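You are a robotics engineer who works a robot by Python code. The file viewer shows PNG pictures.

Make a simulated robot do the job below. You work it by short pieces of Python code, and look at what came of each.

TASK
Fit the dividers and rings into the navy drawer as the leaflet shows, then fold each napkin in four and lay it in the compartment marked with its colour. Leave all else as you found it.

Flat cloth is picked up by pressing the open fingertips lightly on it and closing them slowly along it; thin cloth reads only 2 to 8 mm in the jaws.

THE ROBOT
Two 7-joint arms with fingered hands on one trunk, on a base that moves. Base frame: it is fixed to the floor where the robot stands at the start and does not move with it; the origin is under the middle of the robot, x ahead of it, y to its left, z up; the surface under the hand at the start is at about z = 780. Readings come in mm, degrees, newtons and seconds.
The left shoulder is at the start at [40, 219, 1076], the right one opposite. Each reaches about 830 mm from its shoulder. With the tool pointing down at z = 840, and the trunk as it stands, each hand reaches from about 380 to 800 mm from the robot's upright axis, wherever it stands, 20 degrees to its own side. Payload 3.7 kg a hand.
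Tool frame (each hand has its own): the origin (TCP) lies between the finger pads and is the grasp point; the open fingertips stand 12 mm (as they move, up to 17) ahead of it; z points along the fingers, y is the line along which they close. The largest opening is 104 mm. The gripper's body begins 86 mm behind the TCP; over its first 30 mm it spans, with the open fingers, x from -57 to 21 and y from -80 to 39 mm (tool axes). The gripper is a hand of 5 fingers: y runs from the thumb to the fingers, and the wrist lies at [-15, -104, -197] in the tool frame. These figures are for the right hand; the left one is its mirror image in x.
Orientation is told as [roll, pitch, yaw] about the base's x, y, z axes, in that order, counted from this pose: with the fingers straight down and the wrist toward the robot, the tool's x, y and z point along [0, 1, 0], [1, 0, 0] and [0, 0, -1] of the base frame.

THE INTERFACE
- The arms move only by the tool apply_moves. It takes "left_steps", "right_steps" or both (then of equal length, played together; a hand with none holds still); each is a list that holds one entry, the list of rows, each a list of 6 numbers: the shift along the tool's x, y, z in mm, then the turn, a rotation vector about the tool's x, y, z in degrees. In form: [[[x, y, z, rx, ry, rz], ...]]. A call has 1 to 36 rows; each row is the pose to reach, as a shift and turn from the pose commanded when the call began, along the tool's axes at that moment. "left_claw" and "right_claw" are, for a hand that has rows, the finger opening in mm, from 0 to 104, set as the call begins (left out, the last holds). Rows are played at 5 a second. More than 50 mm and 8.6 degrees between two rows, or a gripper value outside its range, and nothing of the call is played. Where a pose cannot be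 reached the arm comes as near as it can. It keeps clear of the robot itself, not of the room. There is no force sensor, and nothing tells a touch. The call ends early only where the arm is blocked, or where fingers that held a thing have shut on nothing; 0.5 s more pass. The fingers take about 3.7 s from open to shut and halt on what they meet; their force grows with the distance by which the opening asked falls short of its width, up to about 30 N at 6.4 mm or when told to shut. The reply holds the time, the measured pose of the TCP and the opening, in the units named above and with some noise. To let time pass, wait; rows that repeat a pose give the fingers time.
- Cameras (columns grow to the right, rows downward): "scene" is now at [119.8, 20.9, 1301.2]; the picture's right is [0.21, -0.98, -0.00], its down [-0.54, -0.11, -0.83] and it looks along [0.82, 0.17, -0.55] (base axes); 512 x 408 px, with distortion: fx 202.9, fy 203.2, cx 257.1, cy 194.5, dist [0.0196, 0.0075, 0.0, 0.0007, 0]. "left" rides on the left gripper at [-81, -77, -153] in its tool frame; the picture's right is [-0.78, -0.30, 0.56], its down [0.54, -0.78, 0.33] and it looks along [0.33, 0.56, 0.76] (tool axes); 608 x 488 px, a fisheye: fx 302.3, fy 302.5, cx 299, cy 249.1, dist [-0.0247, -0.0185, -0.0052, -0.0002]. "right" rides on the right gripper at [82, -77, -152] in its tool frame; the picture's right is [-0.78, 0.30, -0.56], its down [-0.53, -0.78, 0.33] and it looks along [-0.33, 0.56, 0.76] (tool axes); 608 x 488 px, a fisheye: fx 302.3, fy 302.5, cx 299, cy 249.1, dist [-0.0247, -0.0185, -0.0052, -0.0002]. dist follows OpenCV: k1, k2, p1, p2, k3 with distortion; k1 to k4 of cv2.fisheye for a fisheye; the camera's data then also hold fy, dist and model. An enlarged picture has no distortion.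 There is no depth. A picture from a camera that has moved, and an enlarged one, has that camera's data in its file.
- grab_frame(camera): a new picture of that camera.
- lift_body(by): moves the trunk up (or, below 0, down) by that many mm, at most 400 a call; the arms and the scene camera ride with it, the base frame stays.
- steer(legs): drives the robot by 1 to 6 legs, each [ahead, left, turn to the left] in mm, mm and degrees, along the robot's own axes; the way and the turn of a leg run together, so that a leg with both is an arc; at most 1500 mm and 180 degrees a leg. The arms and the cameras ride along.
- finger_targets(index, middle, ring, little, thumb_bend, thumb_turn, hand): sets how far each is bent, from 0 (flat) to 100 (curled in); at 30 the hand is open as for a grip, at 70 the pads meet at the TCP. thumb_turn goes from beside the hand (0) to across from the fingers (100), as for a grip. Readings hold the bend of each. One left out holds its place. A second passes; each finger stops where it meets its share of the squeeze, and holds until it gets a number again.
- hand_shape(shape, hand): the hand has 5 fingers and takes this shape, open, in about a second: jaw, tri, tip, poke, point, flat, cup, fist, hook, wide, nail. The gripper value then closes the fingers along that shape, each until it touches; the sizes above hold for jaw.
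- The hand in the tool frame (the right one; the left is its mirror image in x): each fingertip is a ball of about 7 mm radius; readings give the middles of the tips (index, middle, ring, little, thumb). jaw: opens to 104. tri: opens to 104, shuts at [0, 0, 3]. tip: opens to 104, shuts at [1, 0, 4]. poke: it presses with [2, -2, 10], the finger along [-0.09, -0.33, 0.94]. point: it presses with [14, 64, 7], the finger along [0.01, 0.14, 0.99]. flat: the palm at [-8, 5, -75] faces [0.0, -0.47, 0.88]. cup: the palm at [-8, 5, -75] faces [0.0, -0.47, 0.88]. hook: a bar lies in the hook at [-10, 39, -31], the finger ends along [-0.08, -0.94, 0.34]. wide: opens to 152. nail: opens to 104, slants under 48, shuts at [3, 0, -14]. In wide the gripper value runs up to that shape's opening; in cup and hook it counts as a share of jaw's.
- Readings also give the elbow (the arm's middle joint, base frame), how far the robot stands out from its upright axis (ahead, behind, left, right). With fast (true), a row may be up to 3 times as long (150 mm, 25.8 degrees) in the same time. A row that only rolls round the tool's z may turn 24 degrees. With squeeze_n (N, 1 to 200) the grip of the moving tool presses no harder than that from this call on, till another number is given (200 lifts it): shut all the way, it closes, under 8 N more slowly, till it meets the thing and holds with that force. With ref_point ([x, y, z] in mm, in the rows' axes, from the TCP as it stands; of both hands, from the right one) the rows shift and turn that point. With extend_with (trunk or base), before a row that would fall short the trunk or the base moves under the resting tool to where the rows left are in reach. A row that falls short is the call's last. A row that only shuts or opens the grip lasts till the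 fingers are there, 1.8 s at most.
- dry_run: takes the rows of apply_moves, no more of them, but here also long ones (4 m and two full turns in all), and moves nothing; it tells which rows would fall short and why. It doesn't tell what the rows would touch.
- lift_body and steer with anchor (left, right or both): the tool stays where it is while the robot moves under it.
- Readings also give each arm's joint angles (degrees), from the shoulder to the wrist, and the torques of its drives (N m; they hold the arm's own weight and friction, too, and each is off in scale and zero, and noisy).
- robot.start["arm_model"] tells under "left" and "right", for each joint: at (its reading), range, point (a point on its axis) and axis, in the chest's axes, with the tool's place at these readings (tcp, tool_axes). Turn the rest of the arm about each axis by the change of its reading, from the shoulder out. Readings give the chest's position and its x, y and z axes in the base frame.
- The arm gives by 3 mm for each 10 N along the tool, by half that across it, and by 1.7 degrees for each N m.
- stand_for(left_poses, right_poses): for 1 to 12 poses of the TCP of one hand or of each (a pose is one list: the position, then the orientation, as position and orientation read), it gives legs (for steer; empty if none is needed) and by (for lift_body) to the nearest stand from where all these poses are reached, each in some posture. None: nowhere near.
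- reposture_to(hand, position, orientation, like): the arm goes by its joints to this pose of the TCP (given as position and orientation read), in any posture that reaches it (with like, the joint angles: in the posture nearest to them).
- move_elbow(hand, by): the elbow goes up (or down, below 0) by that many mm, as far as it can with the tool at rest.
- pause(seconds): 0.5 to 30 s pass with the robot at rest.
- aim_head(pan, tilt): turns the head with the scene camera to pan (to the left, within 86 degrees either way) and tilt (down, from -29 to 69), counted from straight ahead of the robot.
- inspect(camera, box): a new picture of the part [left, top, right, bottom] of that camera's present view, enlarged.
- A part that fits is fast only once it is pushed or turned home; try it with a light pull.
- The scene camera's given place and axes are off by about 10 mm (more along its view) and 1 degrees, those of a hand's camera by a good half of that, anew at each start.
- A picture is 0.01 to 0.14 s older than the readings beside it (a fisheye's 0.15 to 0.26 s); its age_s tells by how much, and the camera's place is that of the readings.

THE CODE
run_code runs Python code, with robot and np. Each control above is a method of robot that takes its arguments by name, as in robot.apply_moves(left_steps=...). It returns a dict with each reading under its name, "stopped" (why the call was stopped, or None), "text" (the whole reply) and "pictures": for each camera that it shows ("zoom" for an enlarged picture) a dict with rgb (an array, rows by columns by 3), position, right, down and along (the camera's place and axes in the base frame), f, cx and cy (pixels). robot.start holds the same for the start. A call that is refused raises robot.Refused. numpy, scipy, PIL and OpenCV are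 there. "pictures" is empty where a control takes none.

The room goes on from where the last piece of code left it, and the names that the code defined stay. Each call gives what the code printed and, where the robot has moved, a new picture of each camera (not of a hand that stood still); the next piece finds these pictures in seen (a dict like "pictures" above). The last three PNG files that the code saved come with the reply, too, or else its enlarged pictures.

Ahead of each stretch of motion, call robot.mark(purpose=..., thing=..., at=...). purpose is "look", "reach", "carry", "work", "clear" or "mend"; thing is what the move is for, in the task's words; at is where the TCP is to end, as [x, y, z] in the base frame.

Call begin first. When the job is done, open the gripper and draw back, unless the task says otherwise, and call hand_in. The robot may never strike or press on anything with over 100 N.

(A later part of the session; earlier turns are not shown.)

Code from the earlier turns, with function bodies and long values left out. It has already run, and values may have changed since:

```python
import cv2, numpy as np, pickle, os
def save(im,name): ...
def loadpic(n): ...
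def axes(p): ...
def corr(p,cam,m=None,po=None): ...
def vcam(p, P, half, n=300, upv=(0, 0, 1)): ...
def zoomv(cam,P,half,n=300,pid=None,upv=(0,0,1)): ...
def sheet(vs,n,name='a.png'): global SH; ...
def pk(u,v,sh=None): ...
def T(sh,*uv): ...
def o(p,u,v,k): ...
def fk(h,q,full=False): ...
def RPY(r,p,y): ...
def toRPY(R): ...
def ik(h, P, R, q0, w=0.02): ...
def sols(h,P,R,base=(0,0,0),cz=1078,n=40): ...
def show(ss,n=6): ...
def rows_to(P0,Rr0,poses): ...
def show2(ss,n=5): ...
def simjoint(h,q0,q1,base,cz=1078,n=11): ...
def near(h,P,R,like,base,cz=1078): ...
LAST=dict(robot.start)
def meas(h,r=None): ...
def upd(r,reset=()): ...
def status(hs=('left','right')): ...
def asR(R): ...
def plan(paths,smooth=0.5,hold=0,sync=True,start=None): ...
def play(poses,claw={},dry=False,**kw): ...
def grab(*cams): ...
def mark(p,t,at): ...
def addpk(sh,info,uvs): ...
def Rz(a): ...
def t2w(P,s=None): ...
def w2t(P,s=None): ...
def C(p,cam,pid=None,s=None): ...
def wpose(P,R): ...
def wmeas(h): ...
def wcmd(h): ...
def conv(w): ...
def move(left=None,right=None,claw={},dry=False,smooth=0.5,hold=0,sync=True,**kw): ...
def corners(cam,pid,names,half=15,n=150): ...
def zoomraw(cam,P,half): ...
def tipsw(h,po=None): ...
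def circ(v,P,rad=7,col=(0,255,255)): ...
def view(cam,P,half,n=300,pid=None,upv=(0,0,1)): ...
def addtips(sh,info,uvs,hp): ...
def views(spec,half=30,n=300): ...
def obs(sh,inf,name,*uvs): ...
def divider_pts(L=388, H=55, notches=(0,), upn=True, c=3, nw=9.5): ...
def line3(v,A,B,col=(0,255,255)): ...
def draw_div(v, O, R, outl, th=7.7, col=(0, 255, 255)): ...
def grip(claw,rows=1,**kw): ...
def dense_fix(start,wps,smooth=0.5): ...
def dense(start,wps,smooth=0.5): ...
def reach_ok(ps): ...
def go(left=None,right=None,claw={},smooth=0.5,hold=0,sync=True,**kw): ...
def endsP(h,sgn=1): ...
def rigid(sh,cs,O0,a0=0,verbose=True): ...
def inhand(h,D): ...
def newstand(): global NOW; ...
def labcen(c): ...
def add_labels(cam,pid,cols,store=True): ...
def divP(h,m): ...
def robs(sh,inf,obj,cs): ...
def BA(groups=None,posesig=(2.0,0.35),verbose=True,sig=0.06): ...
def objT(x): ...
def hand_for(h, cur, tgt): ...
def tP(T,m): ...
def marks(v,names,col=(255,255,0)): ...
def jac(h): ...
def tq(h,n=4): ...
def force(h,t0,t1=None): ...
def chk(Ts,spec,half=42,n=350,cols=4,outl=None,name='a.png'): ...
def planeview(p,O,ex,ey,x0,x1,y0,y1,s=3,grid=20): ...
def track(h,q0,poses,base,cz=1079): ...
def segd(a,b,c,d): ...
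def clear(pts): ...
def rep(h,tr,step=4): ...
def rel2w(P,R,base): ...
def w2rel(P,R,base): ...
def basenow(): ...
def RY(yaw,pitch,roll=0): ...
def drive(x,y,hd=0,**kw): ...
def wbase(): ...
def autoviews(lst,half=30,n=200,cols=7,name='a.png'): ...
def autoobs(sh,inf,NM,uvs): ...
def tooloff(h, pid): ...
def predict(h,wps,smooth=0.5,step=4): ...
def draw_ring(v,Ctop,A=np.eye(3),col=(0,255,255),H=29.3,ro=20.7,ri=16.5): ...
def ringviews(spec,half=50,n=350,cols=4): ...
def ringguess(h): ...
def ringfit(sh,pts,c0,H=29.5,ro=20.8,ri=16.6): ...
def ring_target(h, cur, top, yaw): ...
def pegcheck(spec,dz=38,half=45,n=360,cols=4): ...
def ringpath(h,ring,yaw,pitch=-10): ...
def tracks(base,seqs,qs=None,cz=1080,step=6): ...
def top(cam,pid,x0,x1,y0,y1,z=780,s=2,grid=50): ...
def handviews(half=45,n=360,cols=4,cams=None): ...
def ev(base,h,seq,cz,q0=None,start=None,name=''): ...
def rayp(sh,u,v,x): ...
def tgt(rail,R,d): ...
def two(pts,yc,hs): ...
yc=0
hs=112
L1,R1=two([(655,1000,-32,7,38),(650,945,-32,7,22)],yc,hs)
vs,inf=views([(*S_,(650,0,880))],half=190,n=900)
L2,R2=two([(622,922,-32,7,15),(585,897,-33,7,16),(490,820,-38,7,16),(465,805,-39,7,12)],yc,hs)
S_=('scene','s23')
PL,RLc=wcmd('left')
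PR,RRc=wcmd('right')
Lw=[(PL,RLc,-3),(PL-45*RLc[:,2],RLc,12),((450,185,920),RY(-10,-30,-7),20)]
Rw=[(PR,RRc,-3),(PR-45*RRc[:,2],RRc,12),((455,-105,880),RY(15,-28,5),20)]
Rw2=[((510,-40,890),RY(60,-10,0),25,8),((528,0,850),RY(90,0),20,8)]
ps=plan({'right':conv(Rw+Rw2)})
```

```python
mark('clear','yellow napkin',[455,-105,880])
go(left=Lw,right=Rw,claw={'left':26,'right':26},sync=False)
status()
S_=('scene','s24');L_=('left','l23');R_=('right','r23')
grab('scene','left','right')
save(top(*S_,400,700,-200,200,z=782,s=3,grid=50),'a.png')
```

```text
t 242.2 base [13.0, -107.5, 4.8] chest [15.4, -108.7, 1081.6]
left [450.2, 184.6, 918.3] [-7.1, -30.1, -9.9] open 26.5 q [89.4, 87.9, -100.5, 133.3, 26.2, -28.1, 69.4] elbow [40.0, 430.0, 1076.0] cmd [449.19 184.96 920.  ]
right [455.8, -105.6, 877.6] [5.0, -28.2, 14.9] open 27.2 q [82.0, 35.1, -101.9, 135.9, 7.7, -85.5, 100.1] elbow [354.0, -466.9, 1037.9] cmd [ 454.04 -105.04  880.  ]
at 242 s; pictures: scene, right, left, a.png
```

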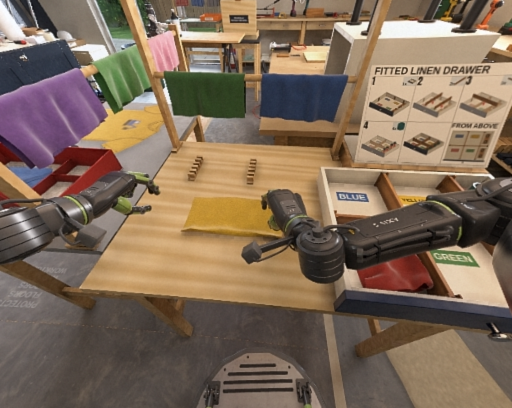

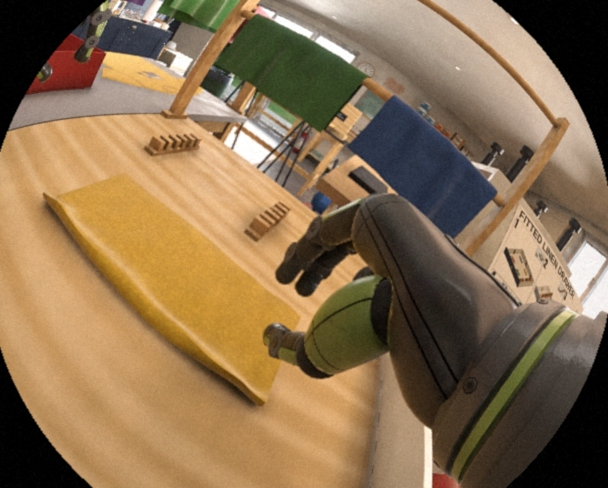

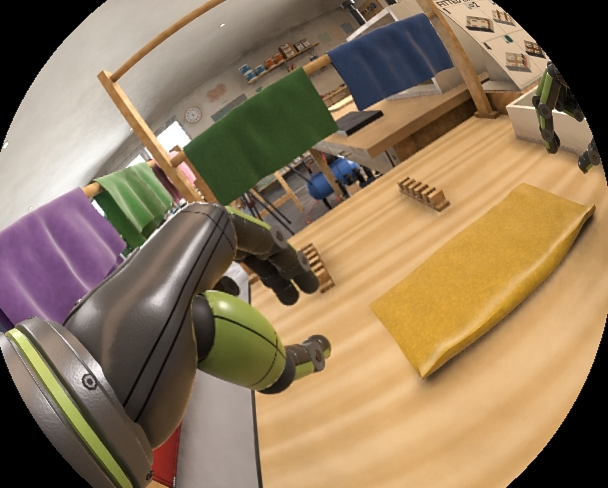

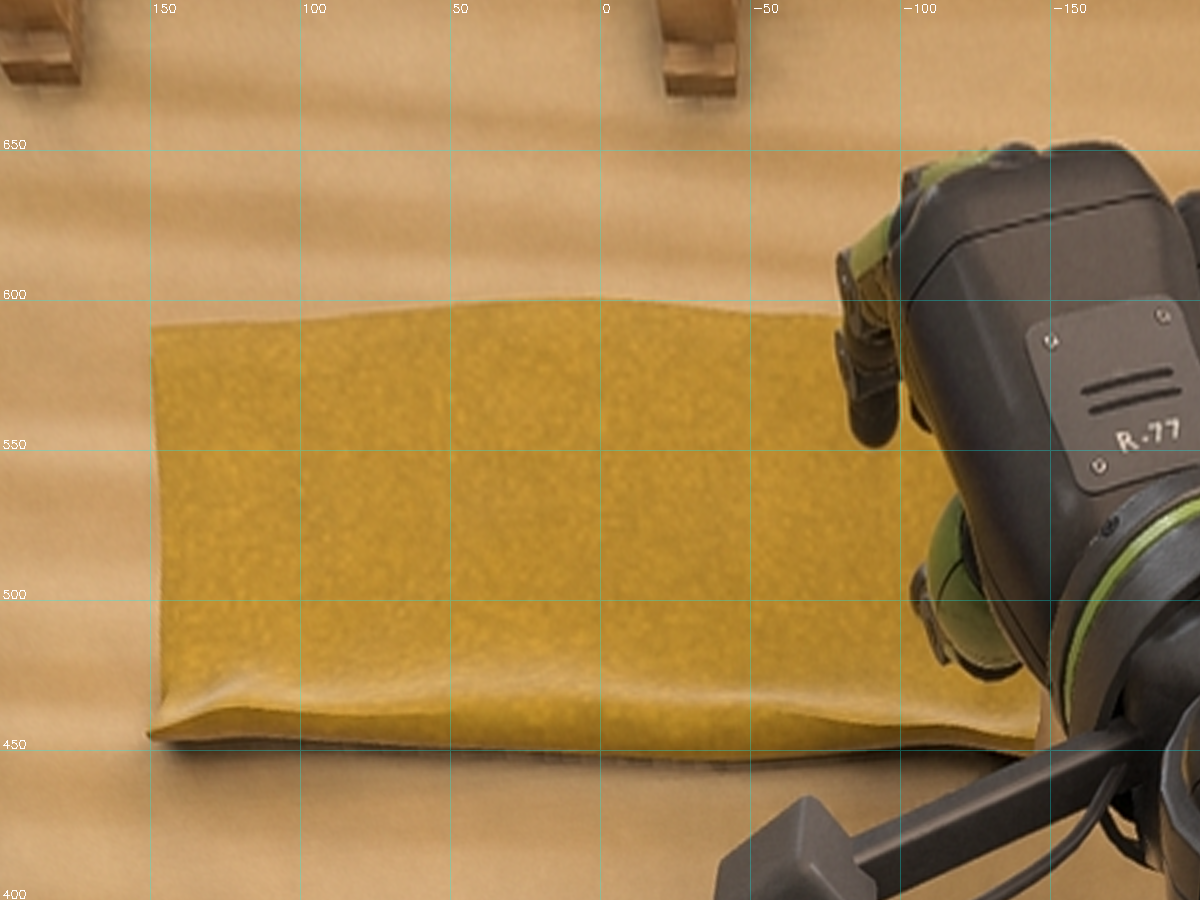

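```python
R90=RY(90,0)
mark('reach','yellow napkin',[521,1,790])
go(right=[((505,-45,880),RY(60,-10,0),25,8),((521,1,835),R90,20,8),((521,1,805),R90,12),((521,1,805),R90,-1)],claw={'right':80})
TQ={'right':np.array(LAST['right_joint torques'])}
go(right=[((521,1,789.5),R90,5)])
status();print(np.round(force('right',TQ['right']),1));print(tipsw('right'))
S_=('scene','s25');L_=('left','l23');R_=('right','r24')
SHg,INF=handviews(half=90,n=520,cols=3,cams=[(*R_,wmeas('right')[0]),(*S_,wmeas('right')[0]),(*L_,wmeas('right')[0])])
```

```text
t 247.2 base [13.0, -107.5, 4.8] chest [14.9, -108.6, 1080.7]
left [449.8, 184.8, 918.4] [-7.1, -30.1, -9.9] open 26.5 q [89.5, 88.0, -100.4, 133.3, 26.6, -28.1, 69.2] elbow [40.1, 430.1, 1074.8] cmd [449.19 184.96 920.  ]
right [522.2, 1.9, 792.9] [-0.2, -0.6, 89.6] open 80.5 q [87.5, 12.8, -104.1, 70.9, 116.0, -43.2, -39.3] elbow [389.1, -349.1, 1060.0] cmd [520.09   0.92 789.5 ]
[-0.5 -0.3  9. ]
[[514.23  49.37 789.56]
 [531.81  47.86 789.91]
 [547.46  -5.97 848.81]
 [559.12  -7.91 855.23]
 [522.6  -46.89 789.99]]
at 247 s; pictures: scene, right, a.png
```

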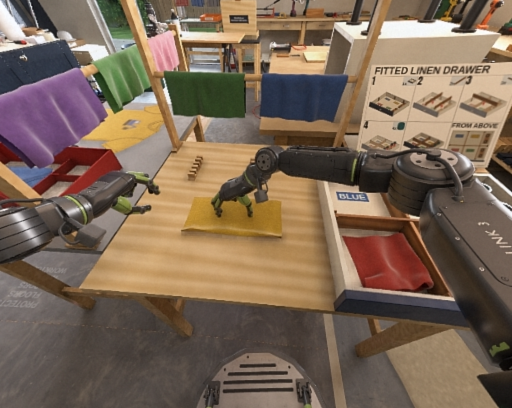

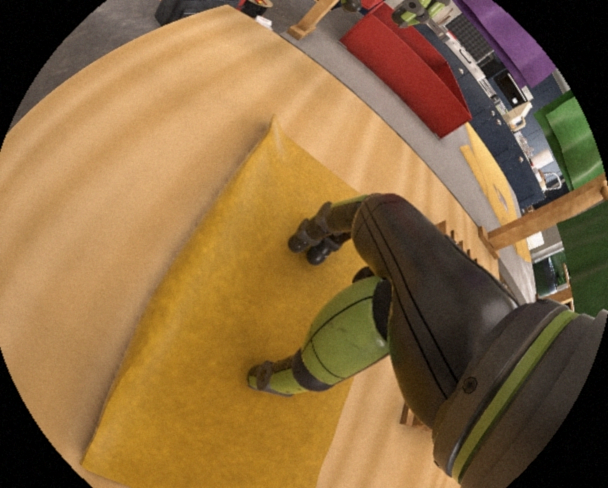

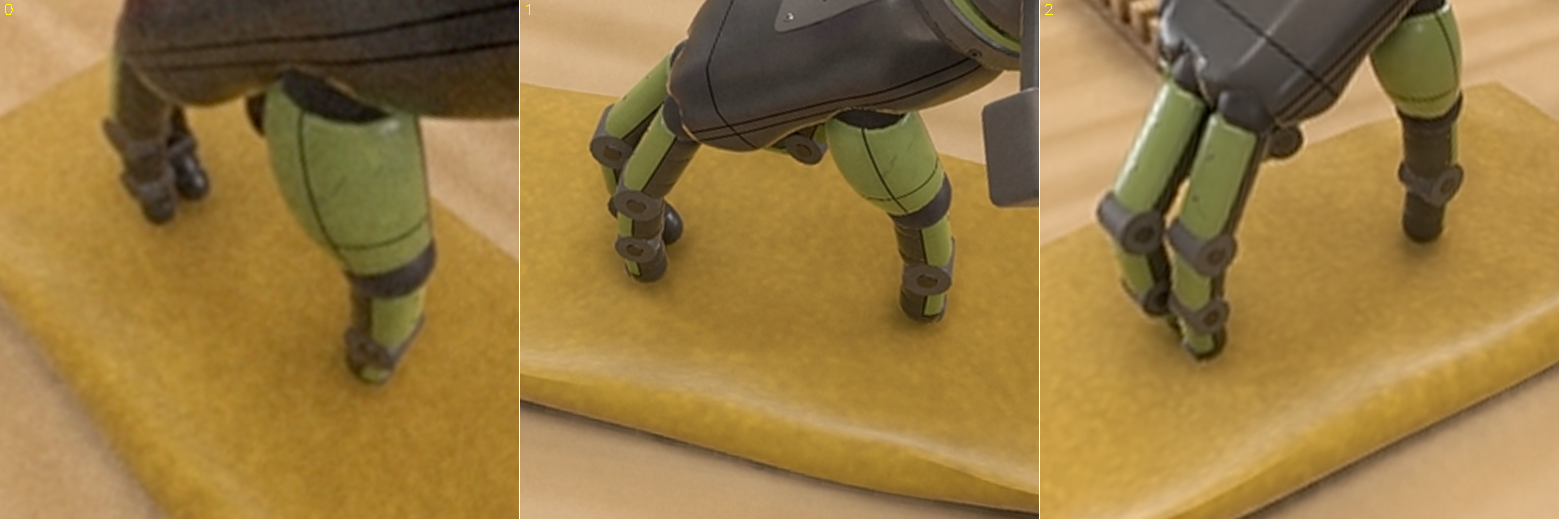

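```python
mark('work','yellow napkin',[521,1,790])
grip({'right':0},rows=8,squeeze_n=14)
status();print(np.round(force('right',TQ['right']),1));print(tipsw('right'))
SHg,INF=handviews(half=130,n=620,cols=3,cams=[(*R_,wmeas('right')[0]),(*S_,wmeas('right')[0]),(*L_,wmeas('right')[0])])
save(top(*S_,400,700,-200,200,z=782,s=3,grid=50),'b.png')
```

```text
t 251.7 base [13.0, -107.5, 4.8] chest [15.0, -108.3, 1080.7]
left [449.9, 185.0, 918.3] [-7.1, -30.1, -9.9] open 26.5 q [89.5, 88.0, -100.4, 133.3, 26.6, -28.2, 69.1] elbow [40.1, 430.1, 1074.8] cmd [449.19 184.96 920.  ]
right [522.9, 2.7, 792.1] [-0.4, -0.3, 90.0] open 11.0 q [87.5, 12.5, -104.1, 70.5, 115.9, -43.5, -39.7] elbow [389.9, -346.7, 1059.9] cmd [520.09   0.92 789.5 ]
[0.1 0.  9.8]
[[514.92  13.09 789.09]
 [532.61  10.59 790.4 ]
 [548.45  -1.95 857.55]
 [560.61  -3.18 863.83]
 [521.8   -2.52 792.46]]
at 252 s; pictures: scene, right, a.png, b.png
```

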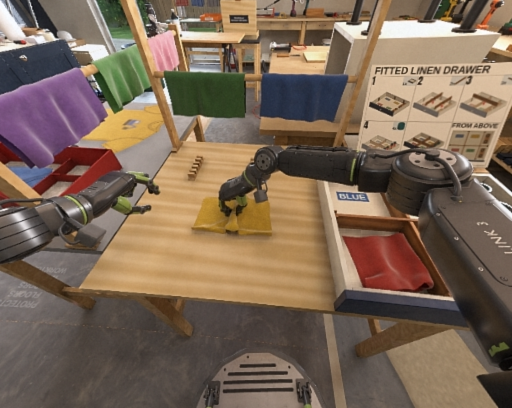

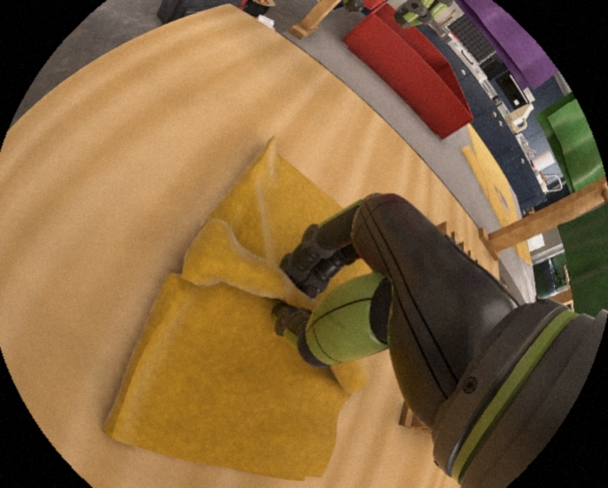

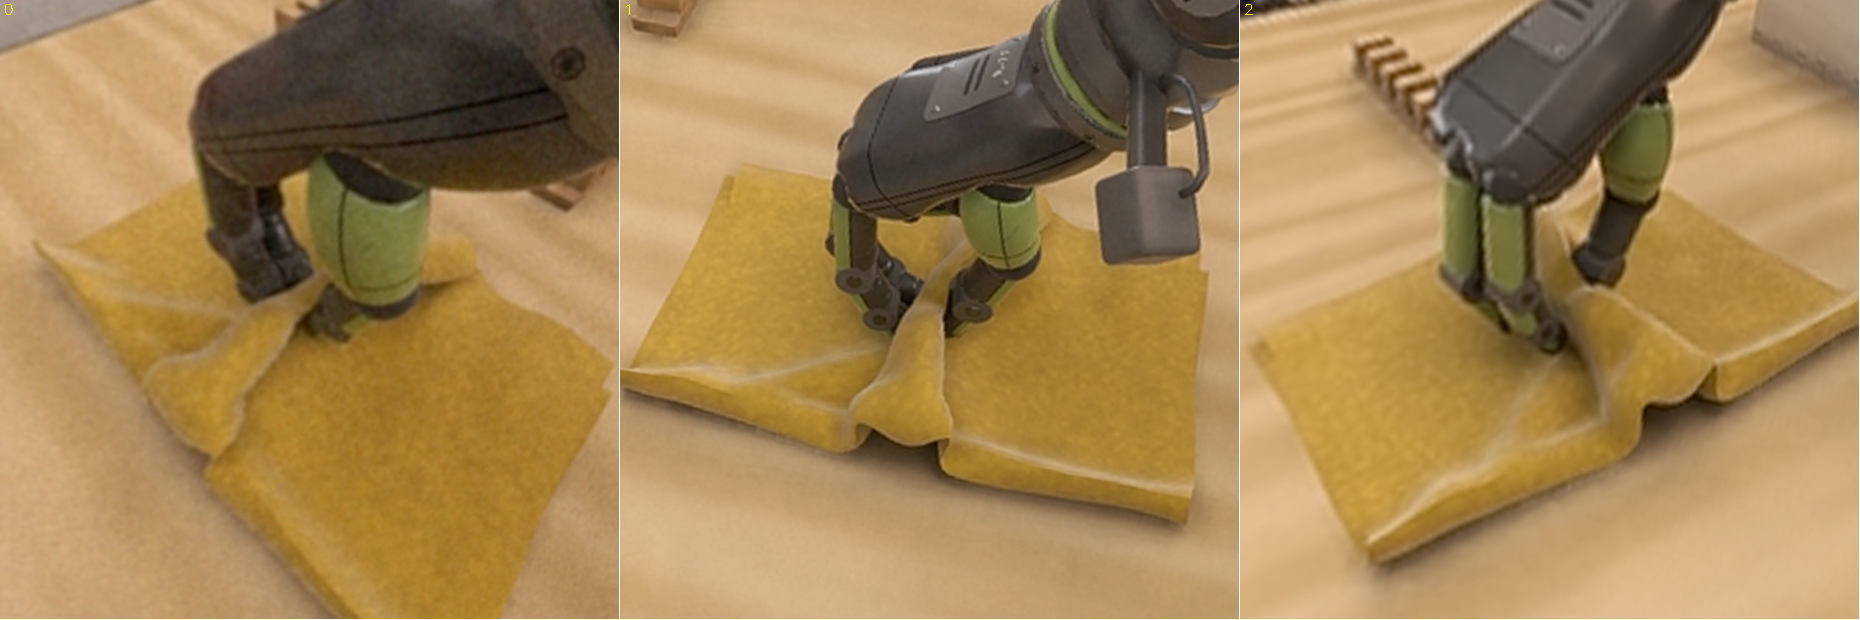

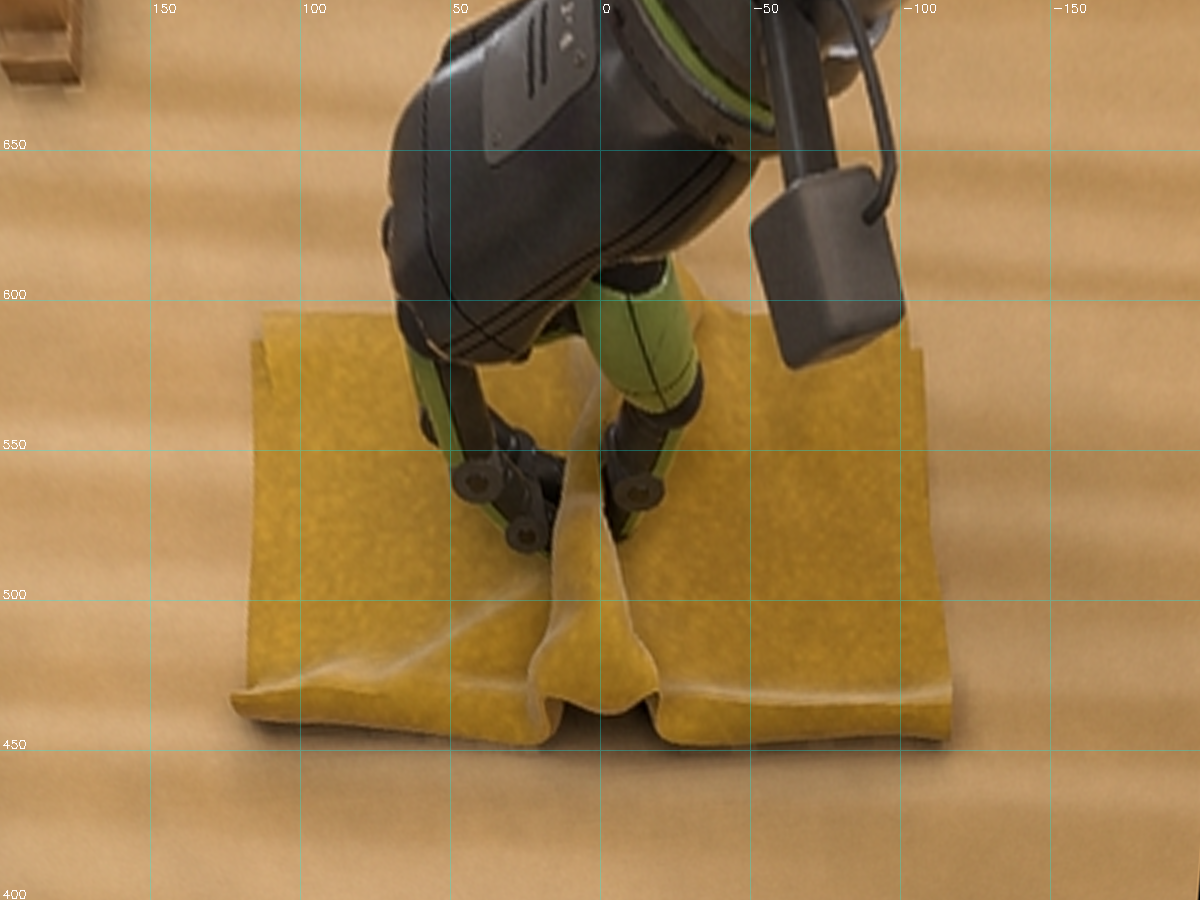

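```python
w=[((521,1,830),R90,10),((521,-5,930),R90,18),((515,-80,1005),RY(80,0),28),((470,-380,1020),RY(30,0),35),((435,-560,1000),RY(-1,0),30),((435,-580,985),RY(-1,0),15)]
w2=[((450,-583,945),None,15),((530,-584,925),None,15),((585,-584,880),None,15),((610,-584,850),None,12),((630,-584,828),RY(-1,3),10)]
predict('right',w+w2,step=6)
print(reach_ok(plan({'right':conv(w+w2)})))
```

```text
right min clear 422 max err 0.0
   q [  88.   13. -104.   71.  116.  -44.  -39.] elbow [ 389. -347. 1062.] clear 423
   q [  95.   14. -102.   74.  119.  -49.  -36.] elbow [ 388. -356. 1104.] clear 426
   q [108.  24. -99.  82. 122. -56. -26.] elbow [ 366. -409. 1168.] clear 486
   q [ 125.   56. -109.  109.  110.  -57.    2.] elbow [ 255. -562. 1184.] clear 658
   q [ 138.   86. -113.  115.   94.  -75.   16.] elbow [ 133. -634. 1104.] clear 705
   q [ 139.  101. -112.  109.   81.  -82.   14.] elbow [  76. -638. 1040.] clear 705
   q [ 134.   93. -123.   99.   81.  -65.   14.] elbow [ 109. -639. 1073.] clear 705
   q [ 123.   77. -130.   83.   90.  -47.   13.] elbow [ 179. -620. 1116.] clear 705
   q [ 109.   65. -129.   67.  103.  -38.    5.] elbow [ 242. -590. 1116.] clear 705
   q [ 106.   62. -128.   64.  106.  -39.    3.] elbow [ 253. -583. 1113.] clear 705
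True
at 252 s; pictures: scene
```

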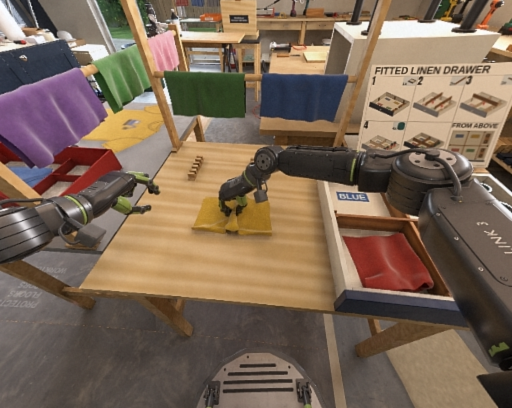

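```python
mark('carry','yellow napkin',[435,-580,990])
w[-1]=((435,-580,990),RY(-1,0),15)
go(right=w)
upd(robot.aim_head(pan=-35,tilt=45))
status()
S_=('scene','s26');L_=('left','l23');R_=('right','r25')
P=wmeas('right')[0]-[0,0,70]
SHg,INF=handviews(half=130,n=620,cols=3,cams=[(*R_,P),(*S_,P),(*L_,P)])
```

```text
t 260.6 base [13.0, -107.5, 4.8] chest [14.9, -109.7, 1080.6]
left [449.6, 184.1, 918.5] [-7.0, -30.1, -10.0] open 26.5 q [89.5, 88.0, -100.5, 133.3, 26.5, -28.1, 69.2] elbow [40.1, 430.1, 1074.8] cmd [449.19 184.96 920.  ]
right [434.7, -580.2, 988.5] [-0.2, -0.2, -0.8] open 4.9 q [139.7, 101.2, -111.3, 109.5, 81.1, -83.1, 13.9] elbow [77.1, -640.2, 1040.9] cmd [ 433.81 -580.03  990.  ]
at 261 s; pictures: scene, right, a.png
```

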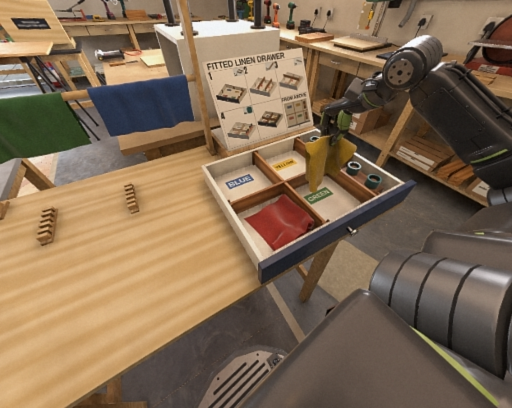

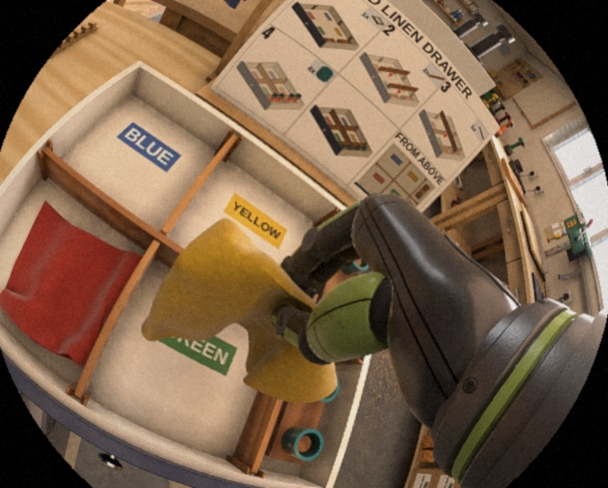

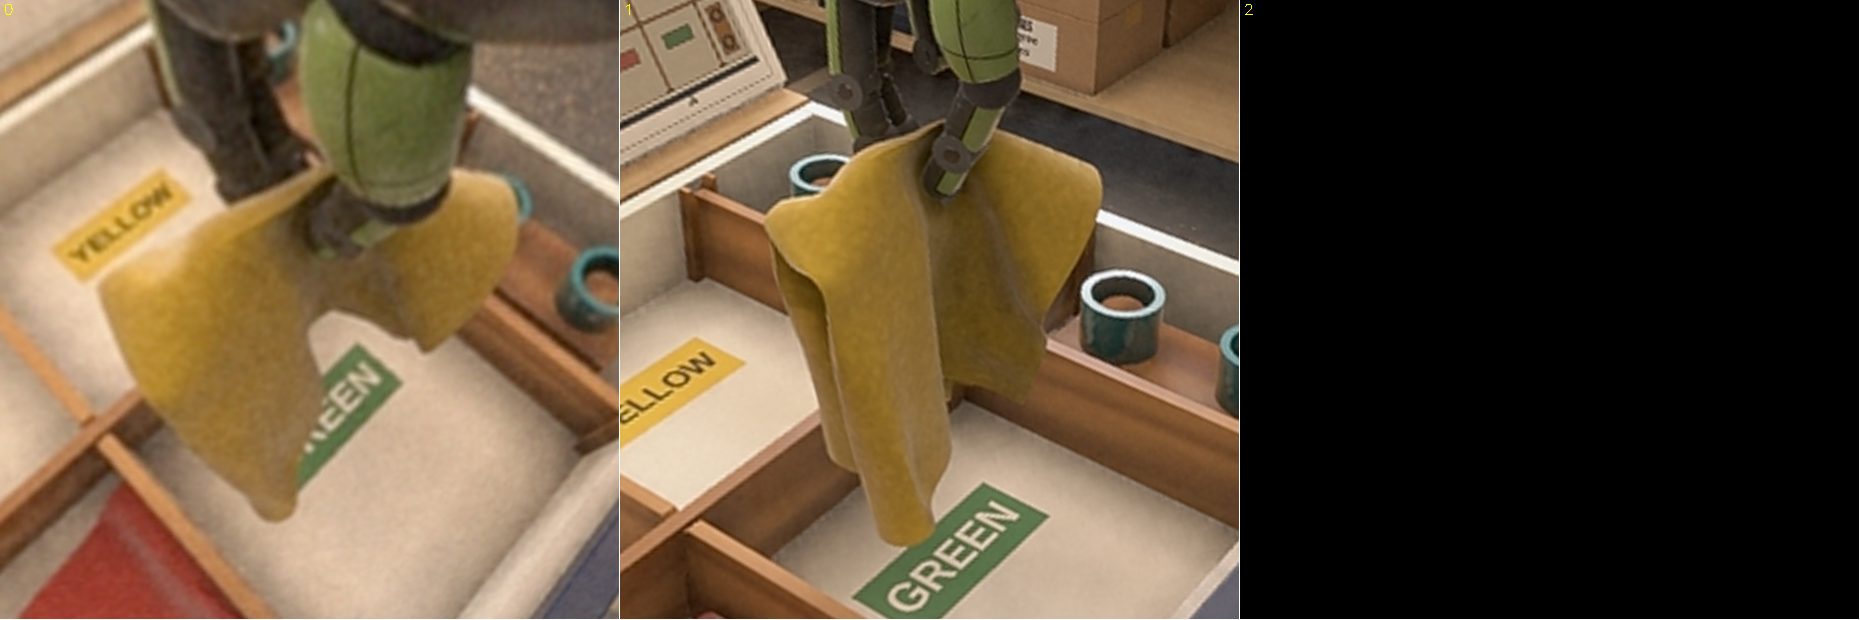

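```python
for nm,a,b in (('crease corner near',(278,518),(908,545)),('free corner',(425,350),(1020,402)),('spine L',(100,285),(768,212)),('spine R',(505,185),(1098,168))):
    print(nm,T(SHg,a,b))
print(wmeas('right')[0])
save(top(*R_,280,720,-800,-260,z=842,s=2,grid=50),'b.png')
```

```text
crease corner near (array([ 395.19, -514.14,  857.23]), [1.5, 1.5])
free corner (array([ 402.44, -616.1 ,  865.05]), [8.6, 8.6])
spine L (array([ 466.71, -519.48,  984.05]), [0.3, 0.3])
spine R (array([ 403.05, -652.47,  964.71]), [1.3, 1.3])
[ 435.89 -580.17  988.5 ]
at 261 s; pictures: b.png
```

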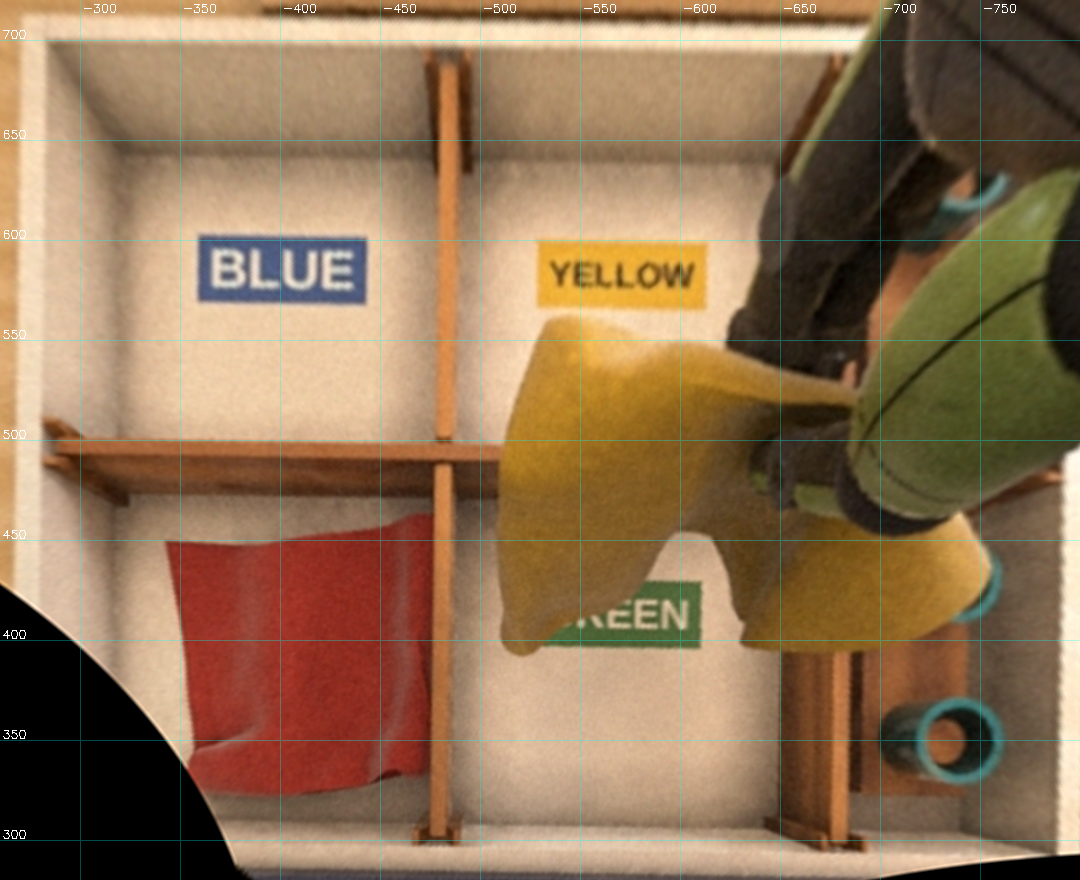

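```python
mark('carry','yellow napkin',[630,-584,835])
Ry_=RY(8,0)
go(right=[((440,-582,950),Ry_,15),((470,-583,942),Ry_,15),((545,-584,920),Ry_,16),((595,-584,880),Ry_,15),((622,-584,850),RY(8,2),11)])
status()
S_=('scene','s27');R_=('right','r26')
P=np.array([590,-584,820.])
SHg,INF=handviews(half=130,n=760,cols=2,cams=[(*R_,P),(*S_,P)])
```

```text
t 265.5 base [13.0, -107.5, 4.8] chest [15.4, -109.6, 1080.6]
left [450.0, 184.2, 918.3] [-7.0, -30.1, -10.0] open 26.5 q [89.5, 88.0, -100.5, 133.3, 26.5, -28.1, 69.2] elbow [40.1, 430.1, 1074.8] cmd [449.19 184.96 920.  ]
right [621.8, -585.0, 848.9] [-0.1, 1.7, 8.0] open 4.9 q [105.6, 65.8, -121.9, 64.3, 110.4, -42.3, -11.7] elbow [239.0, -594.0, 1107.9] cmd [ 620.8  -584.13  850.  ]
at 266 s; pictures: scene, right, a.png
```

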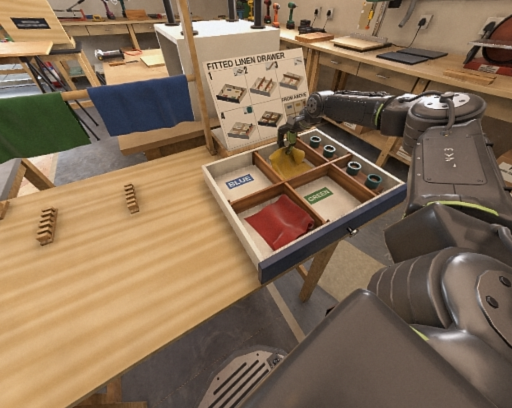

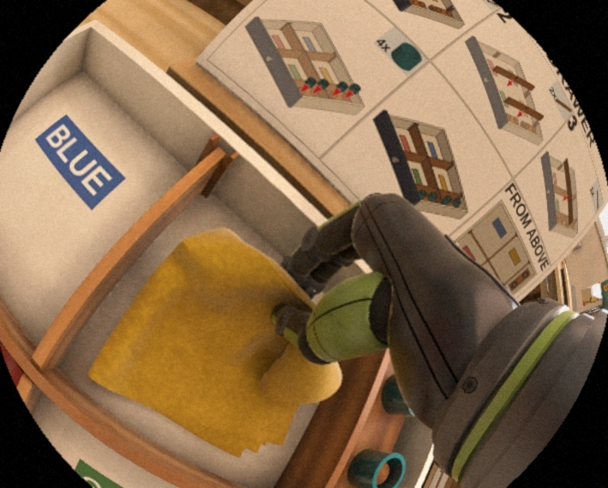

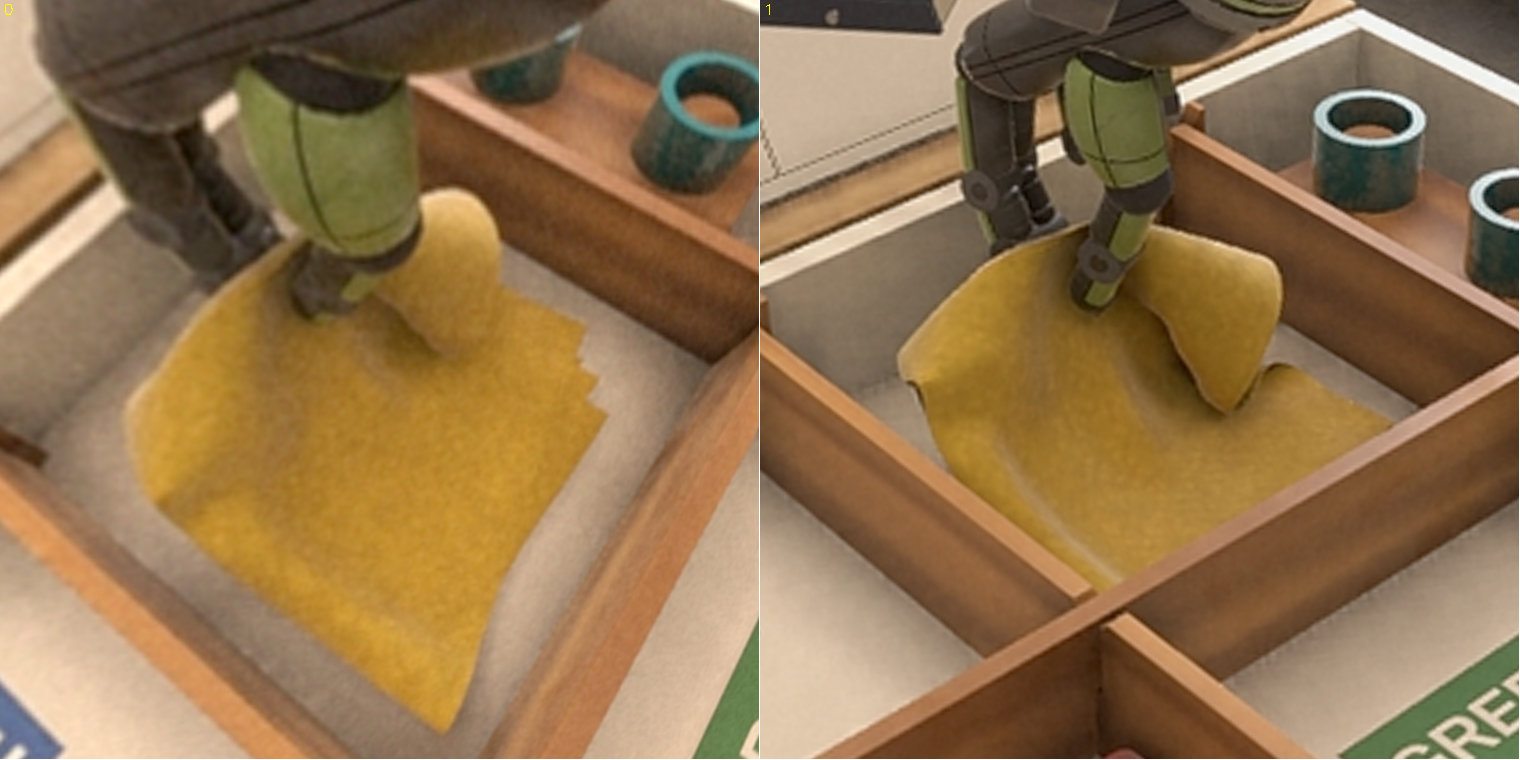

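```python
for nm,a,b in (('spine L',(128,410),(899,362)),('spine R',(470,195),(1272,262)),('curl low',(450,355),(1228,412)),('edge',(505,288),(1278,365))):
    print(nm,T(SHg,a,b))
save(top(*R_,470,720,-720,-460,z=790,s=4,grid=20),'b.png')
```

```text
spine L (array([ 648.82, -525.5 ,  824.57]), [0.3, 0.3])
spine R (array([ 606.07, -663.74,  825.82]), [0.5, 0.5])
curl low (array([ 580.36, -617.45,  794.93]), [0.2, 0.2])
edge (array([ 578.17, -644.64,  806.25]), [4.3, 4.3])
at 266 s; pictures: b.png
```

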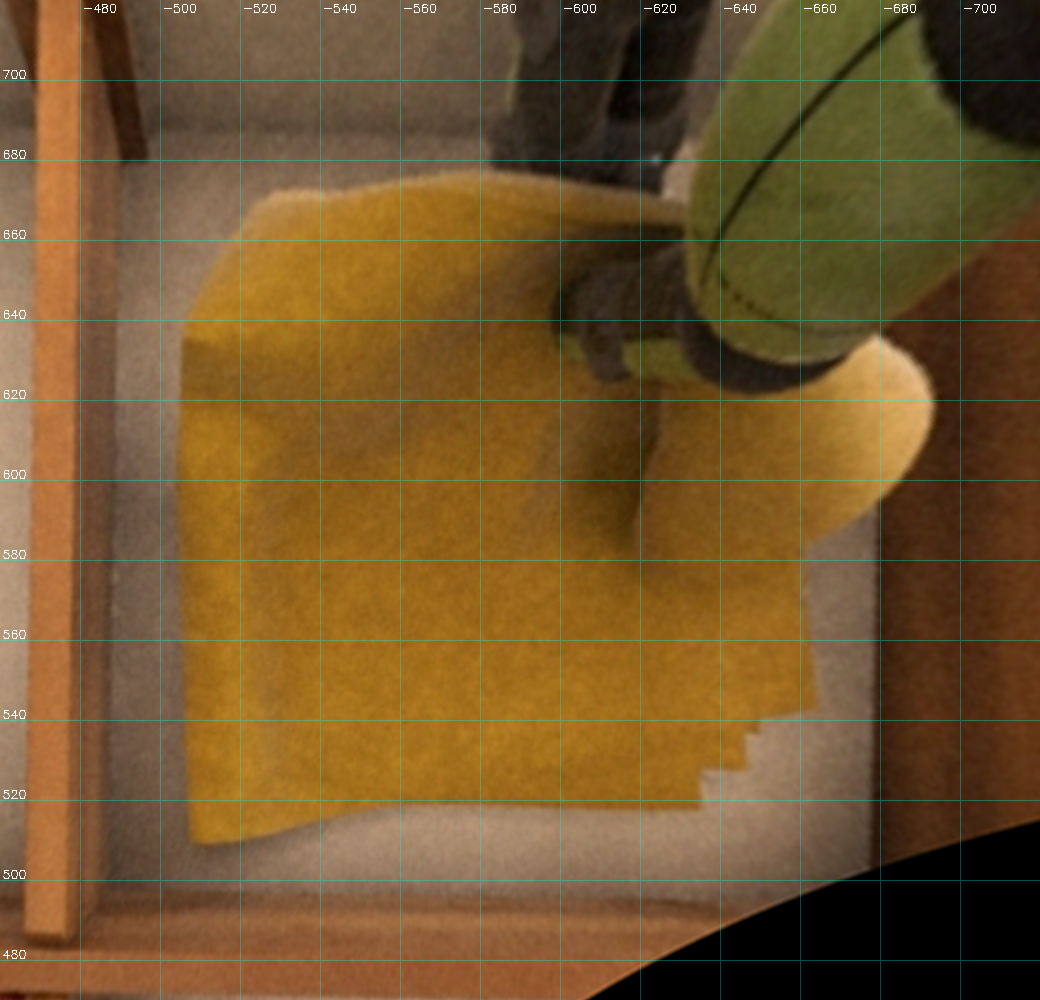

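```python
mark('carry','yellow napkin',[641,-584,826])
go(right=[((636,-583,838),RY(22,3),6,4),((641,-583,826),RY(26,4),6,4)])
status()
S_=('scene','s28');R_=('right','r27')
SHg,INF=handviews(half=130,n=760,cols=2,cams=[(*R_,P),(*S_,P)])
save(top(*R_,470,720,-720,-460,z=790,s=3,grid=20),'b.png')
```

```text
t 267.6 base [12.9, -107.5, 4.8] chest [14.9, -109.2, 1080.6]
left [449.7, 184.5, 918.4] [-7.0, -30.1, -9.9] open 26.5 q [89.5, 88.0, -100.5, 133.3, 26.4, -28.1, 69.3] elbow [40.1, 430.1, 1074.8] cmd [449.19 184.96 920.  ]
right [639.8, -582.7, 825.3] [0.0, 3.8, 26.1] open 4.0 q [91.8, 56.3, -109.4, 41.6, 128.5, -54.1, -47.5] elbow [286.2, -561.1, 1078.2] cmd [ 639.8  -583.14  826.  ]
at 269 s; pictures: scene, right, a.png, b.png
```

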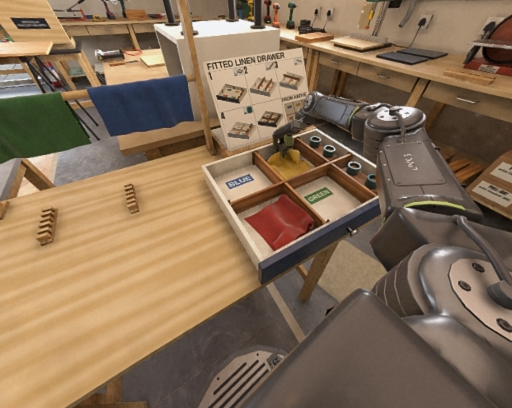

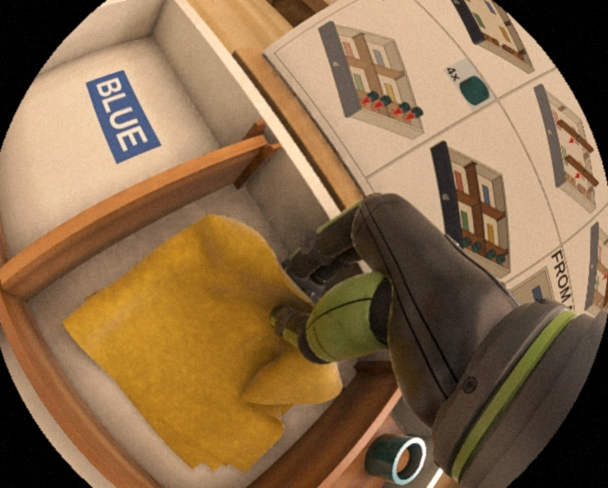

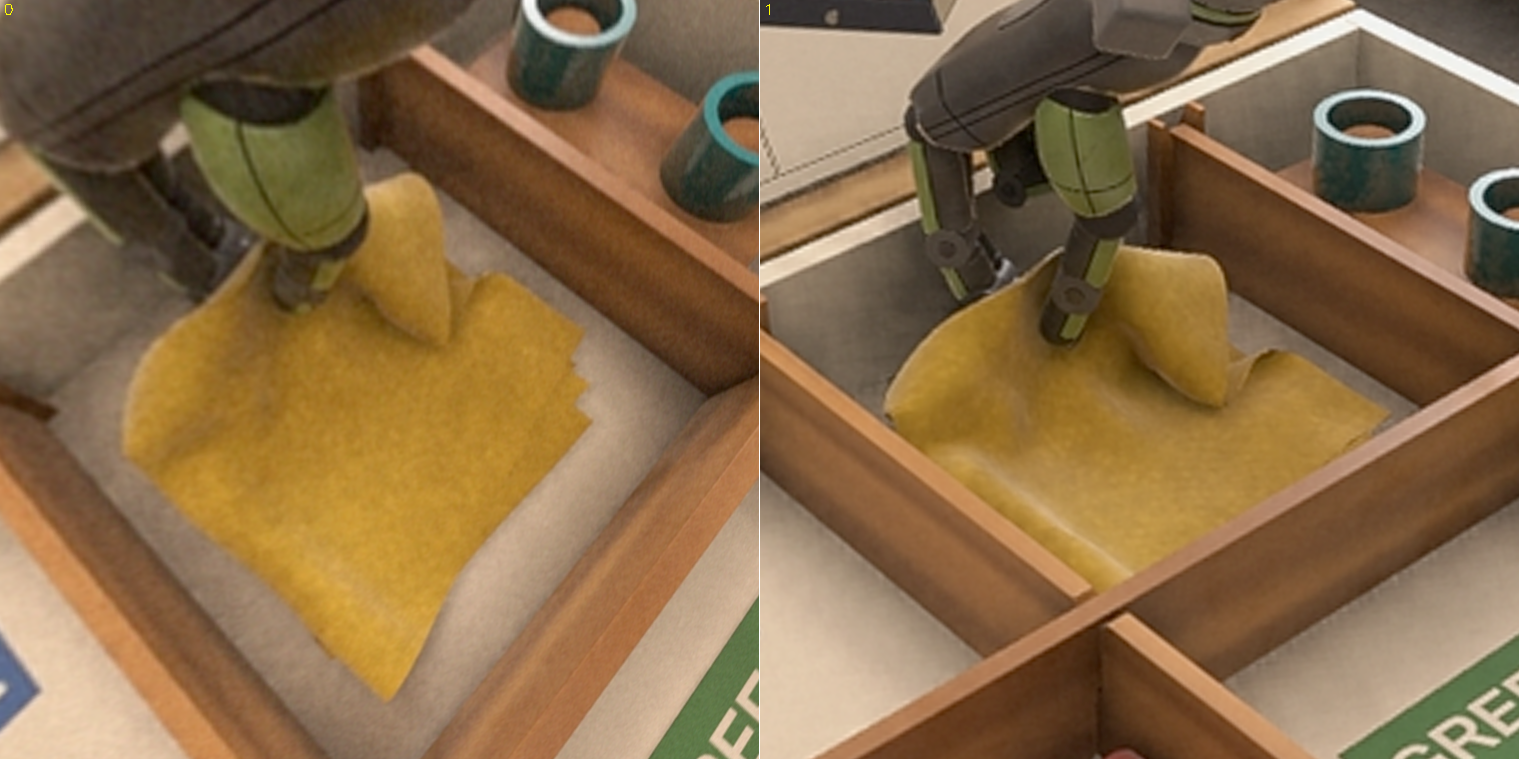

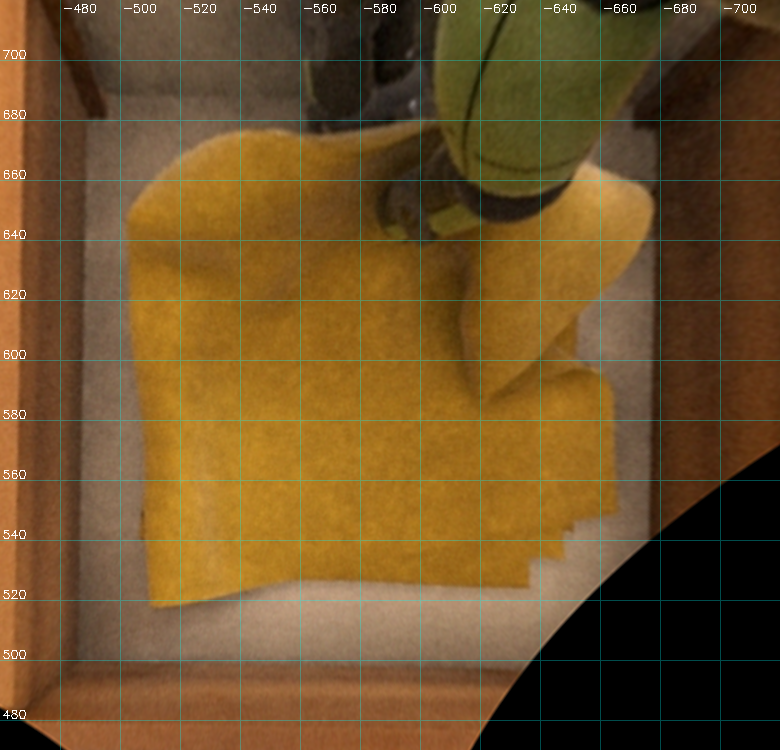

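```python
mark('clear','yellow napkin',[615,-575,915])
Rr=RY(26,4)
go(right=[((640,-583,826),Rr,-3),((641,-583,852),Rr,9),((630,-580,885),RY(22,2),20),((615,-575,915),RY(18,0),20)],claw={'right':26})
status()
S_=('scene','s29');R_=('right','r28')
SHg,INF=handviews(half=130,n=760,cols=2,cams=[(*R_,P),(*S_,P)])
save(top(*R_,470,720,-720,-460,z=790,s=3,grid=20),'b.png')
```

```text
t 272.1 base [13.0, -107.5, 4.8] chest [15.4, -109.6, 1080.6]
left [450.0, 184.2, 918.3] [-7.0, -30.1, -10.0] open 26.5 q [89.5, 88.0, -100.5, 133.3, 26.5, -28.1, 69.2] elbow [40.1, 430.1, 1074.8] cmd [449.19 184.96 920.  ]
right [614.7, -576.0, 913.8] [-0.2, 0.0, 17.8] open 26.1 q [110.7, 68.0, -115.7, 64.7, 113.1, -52.6, -23.2] elbow [226.9, -600.0, 1119.0] cmd [ 613.81 -575.12  915.  ]
at 272 s; pictures: scene, right, a.png, b.png
```

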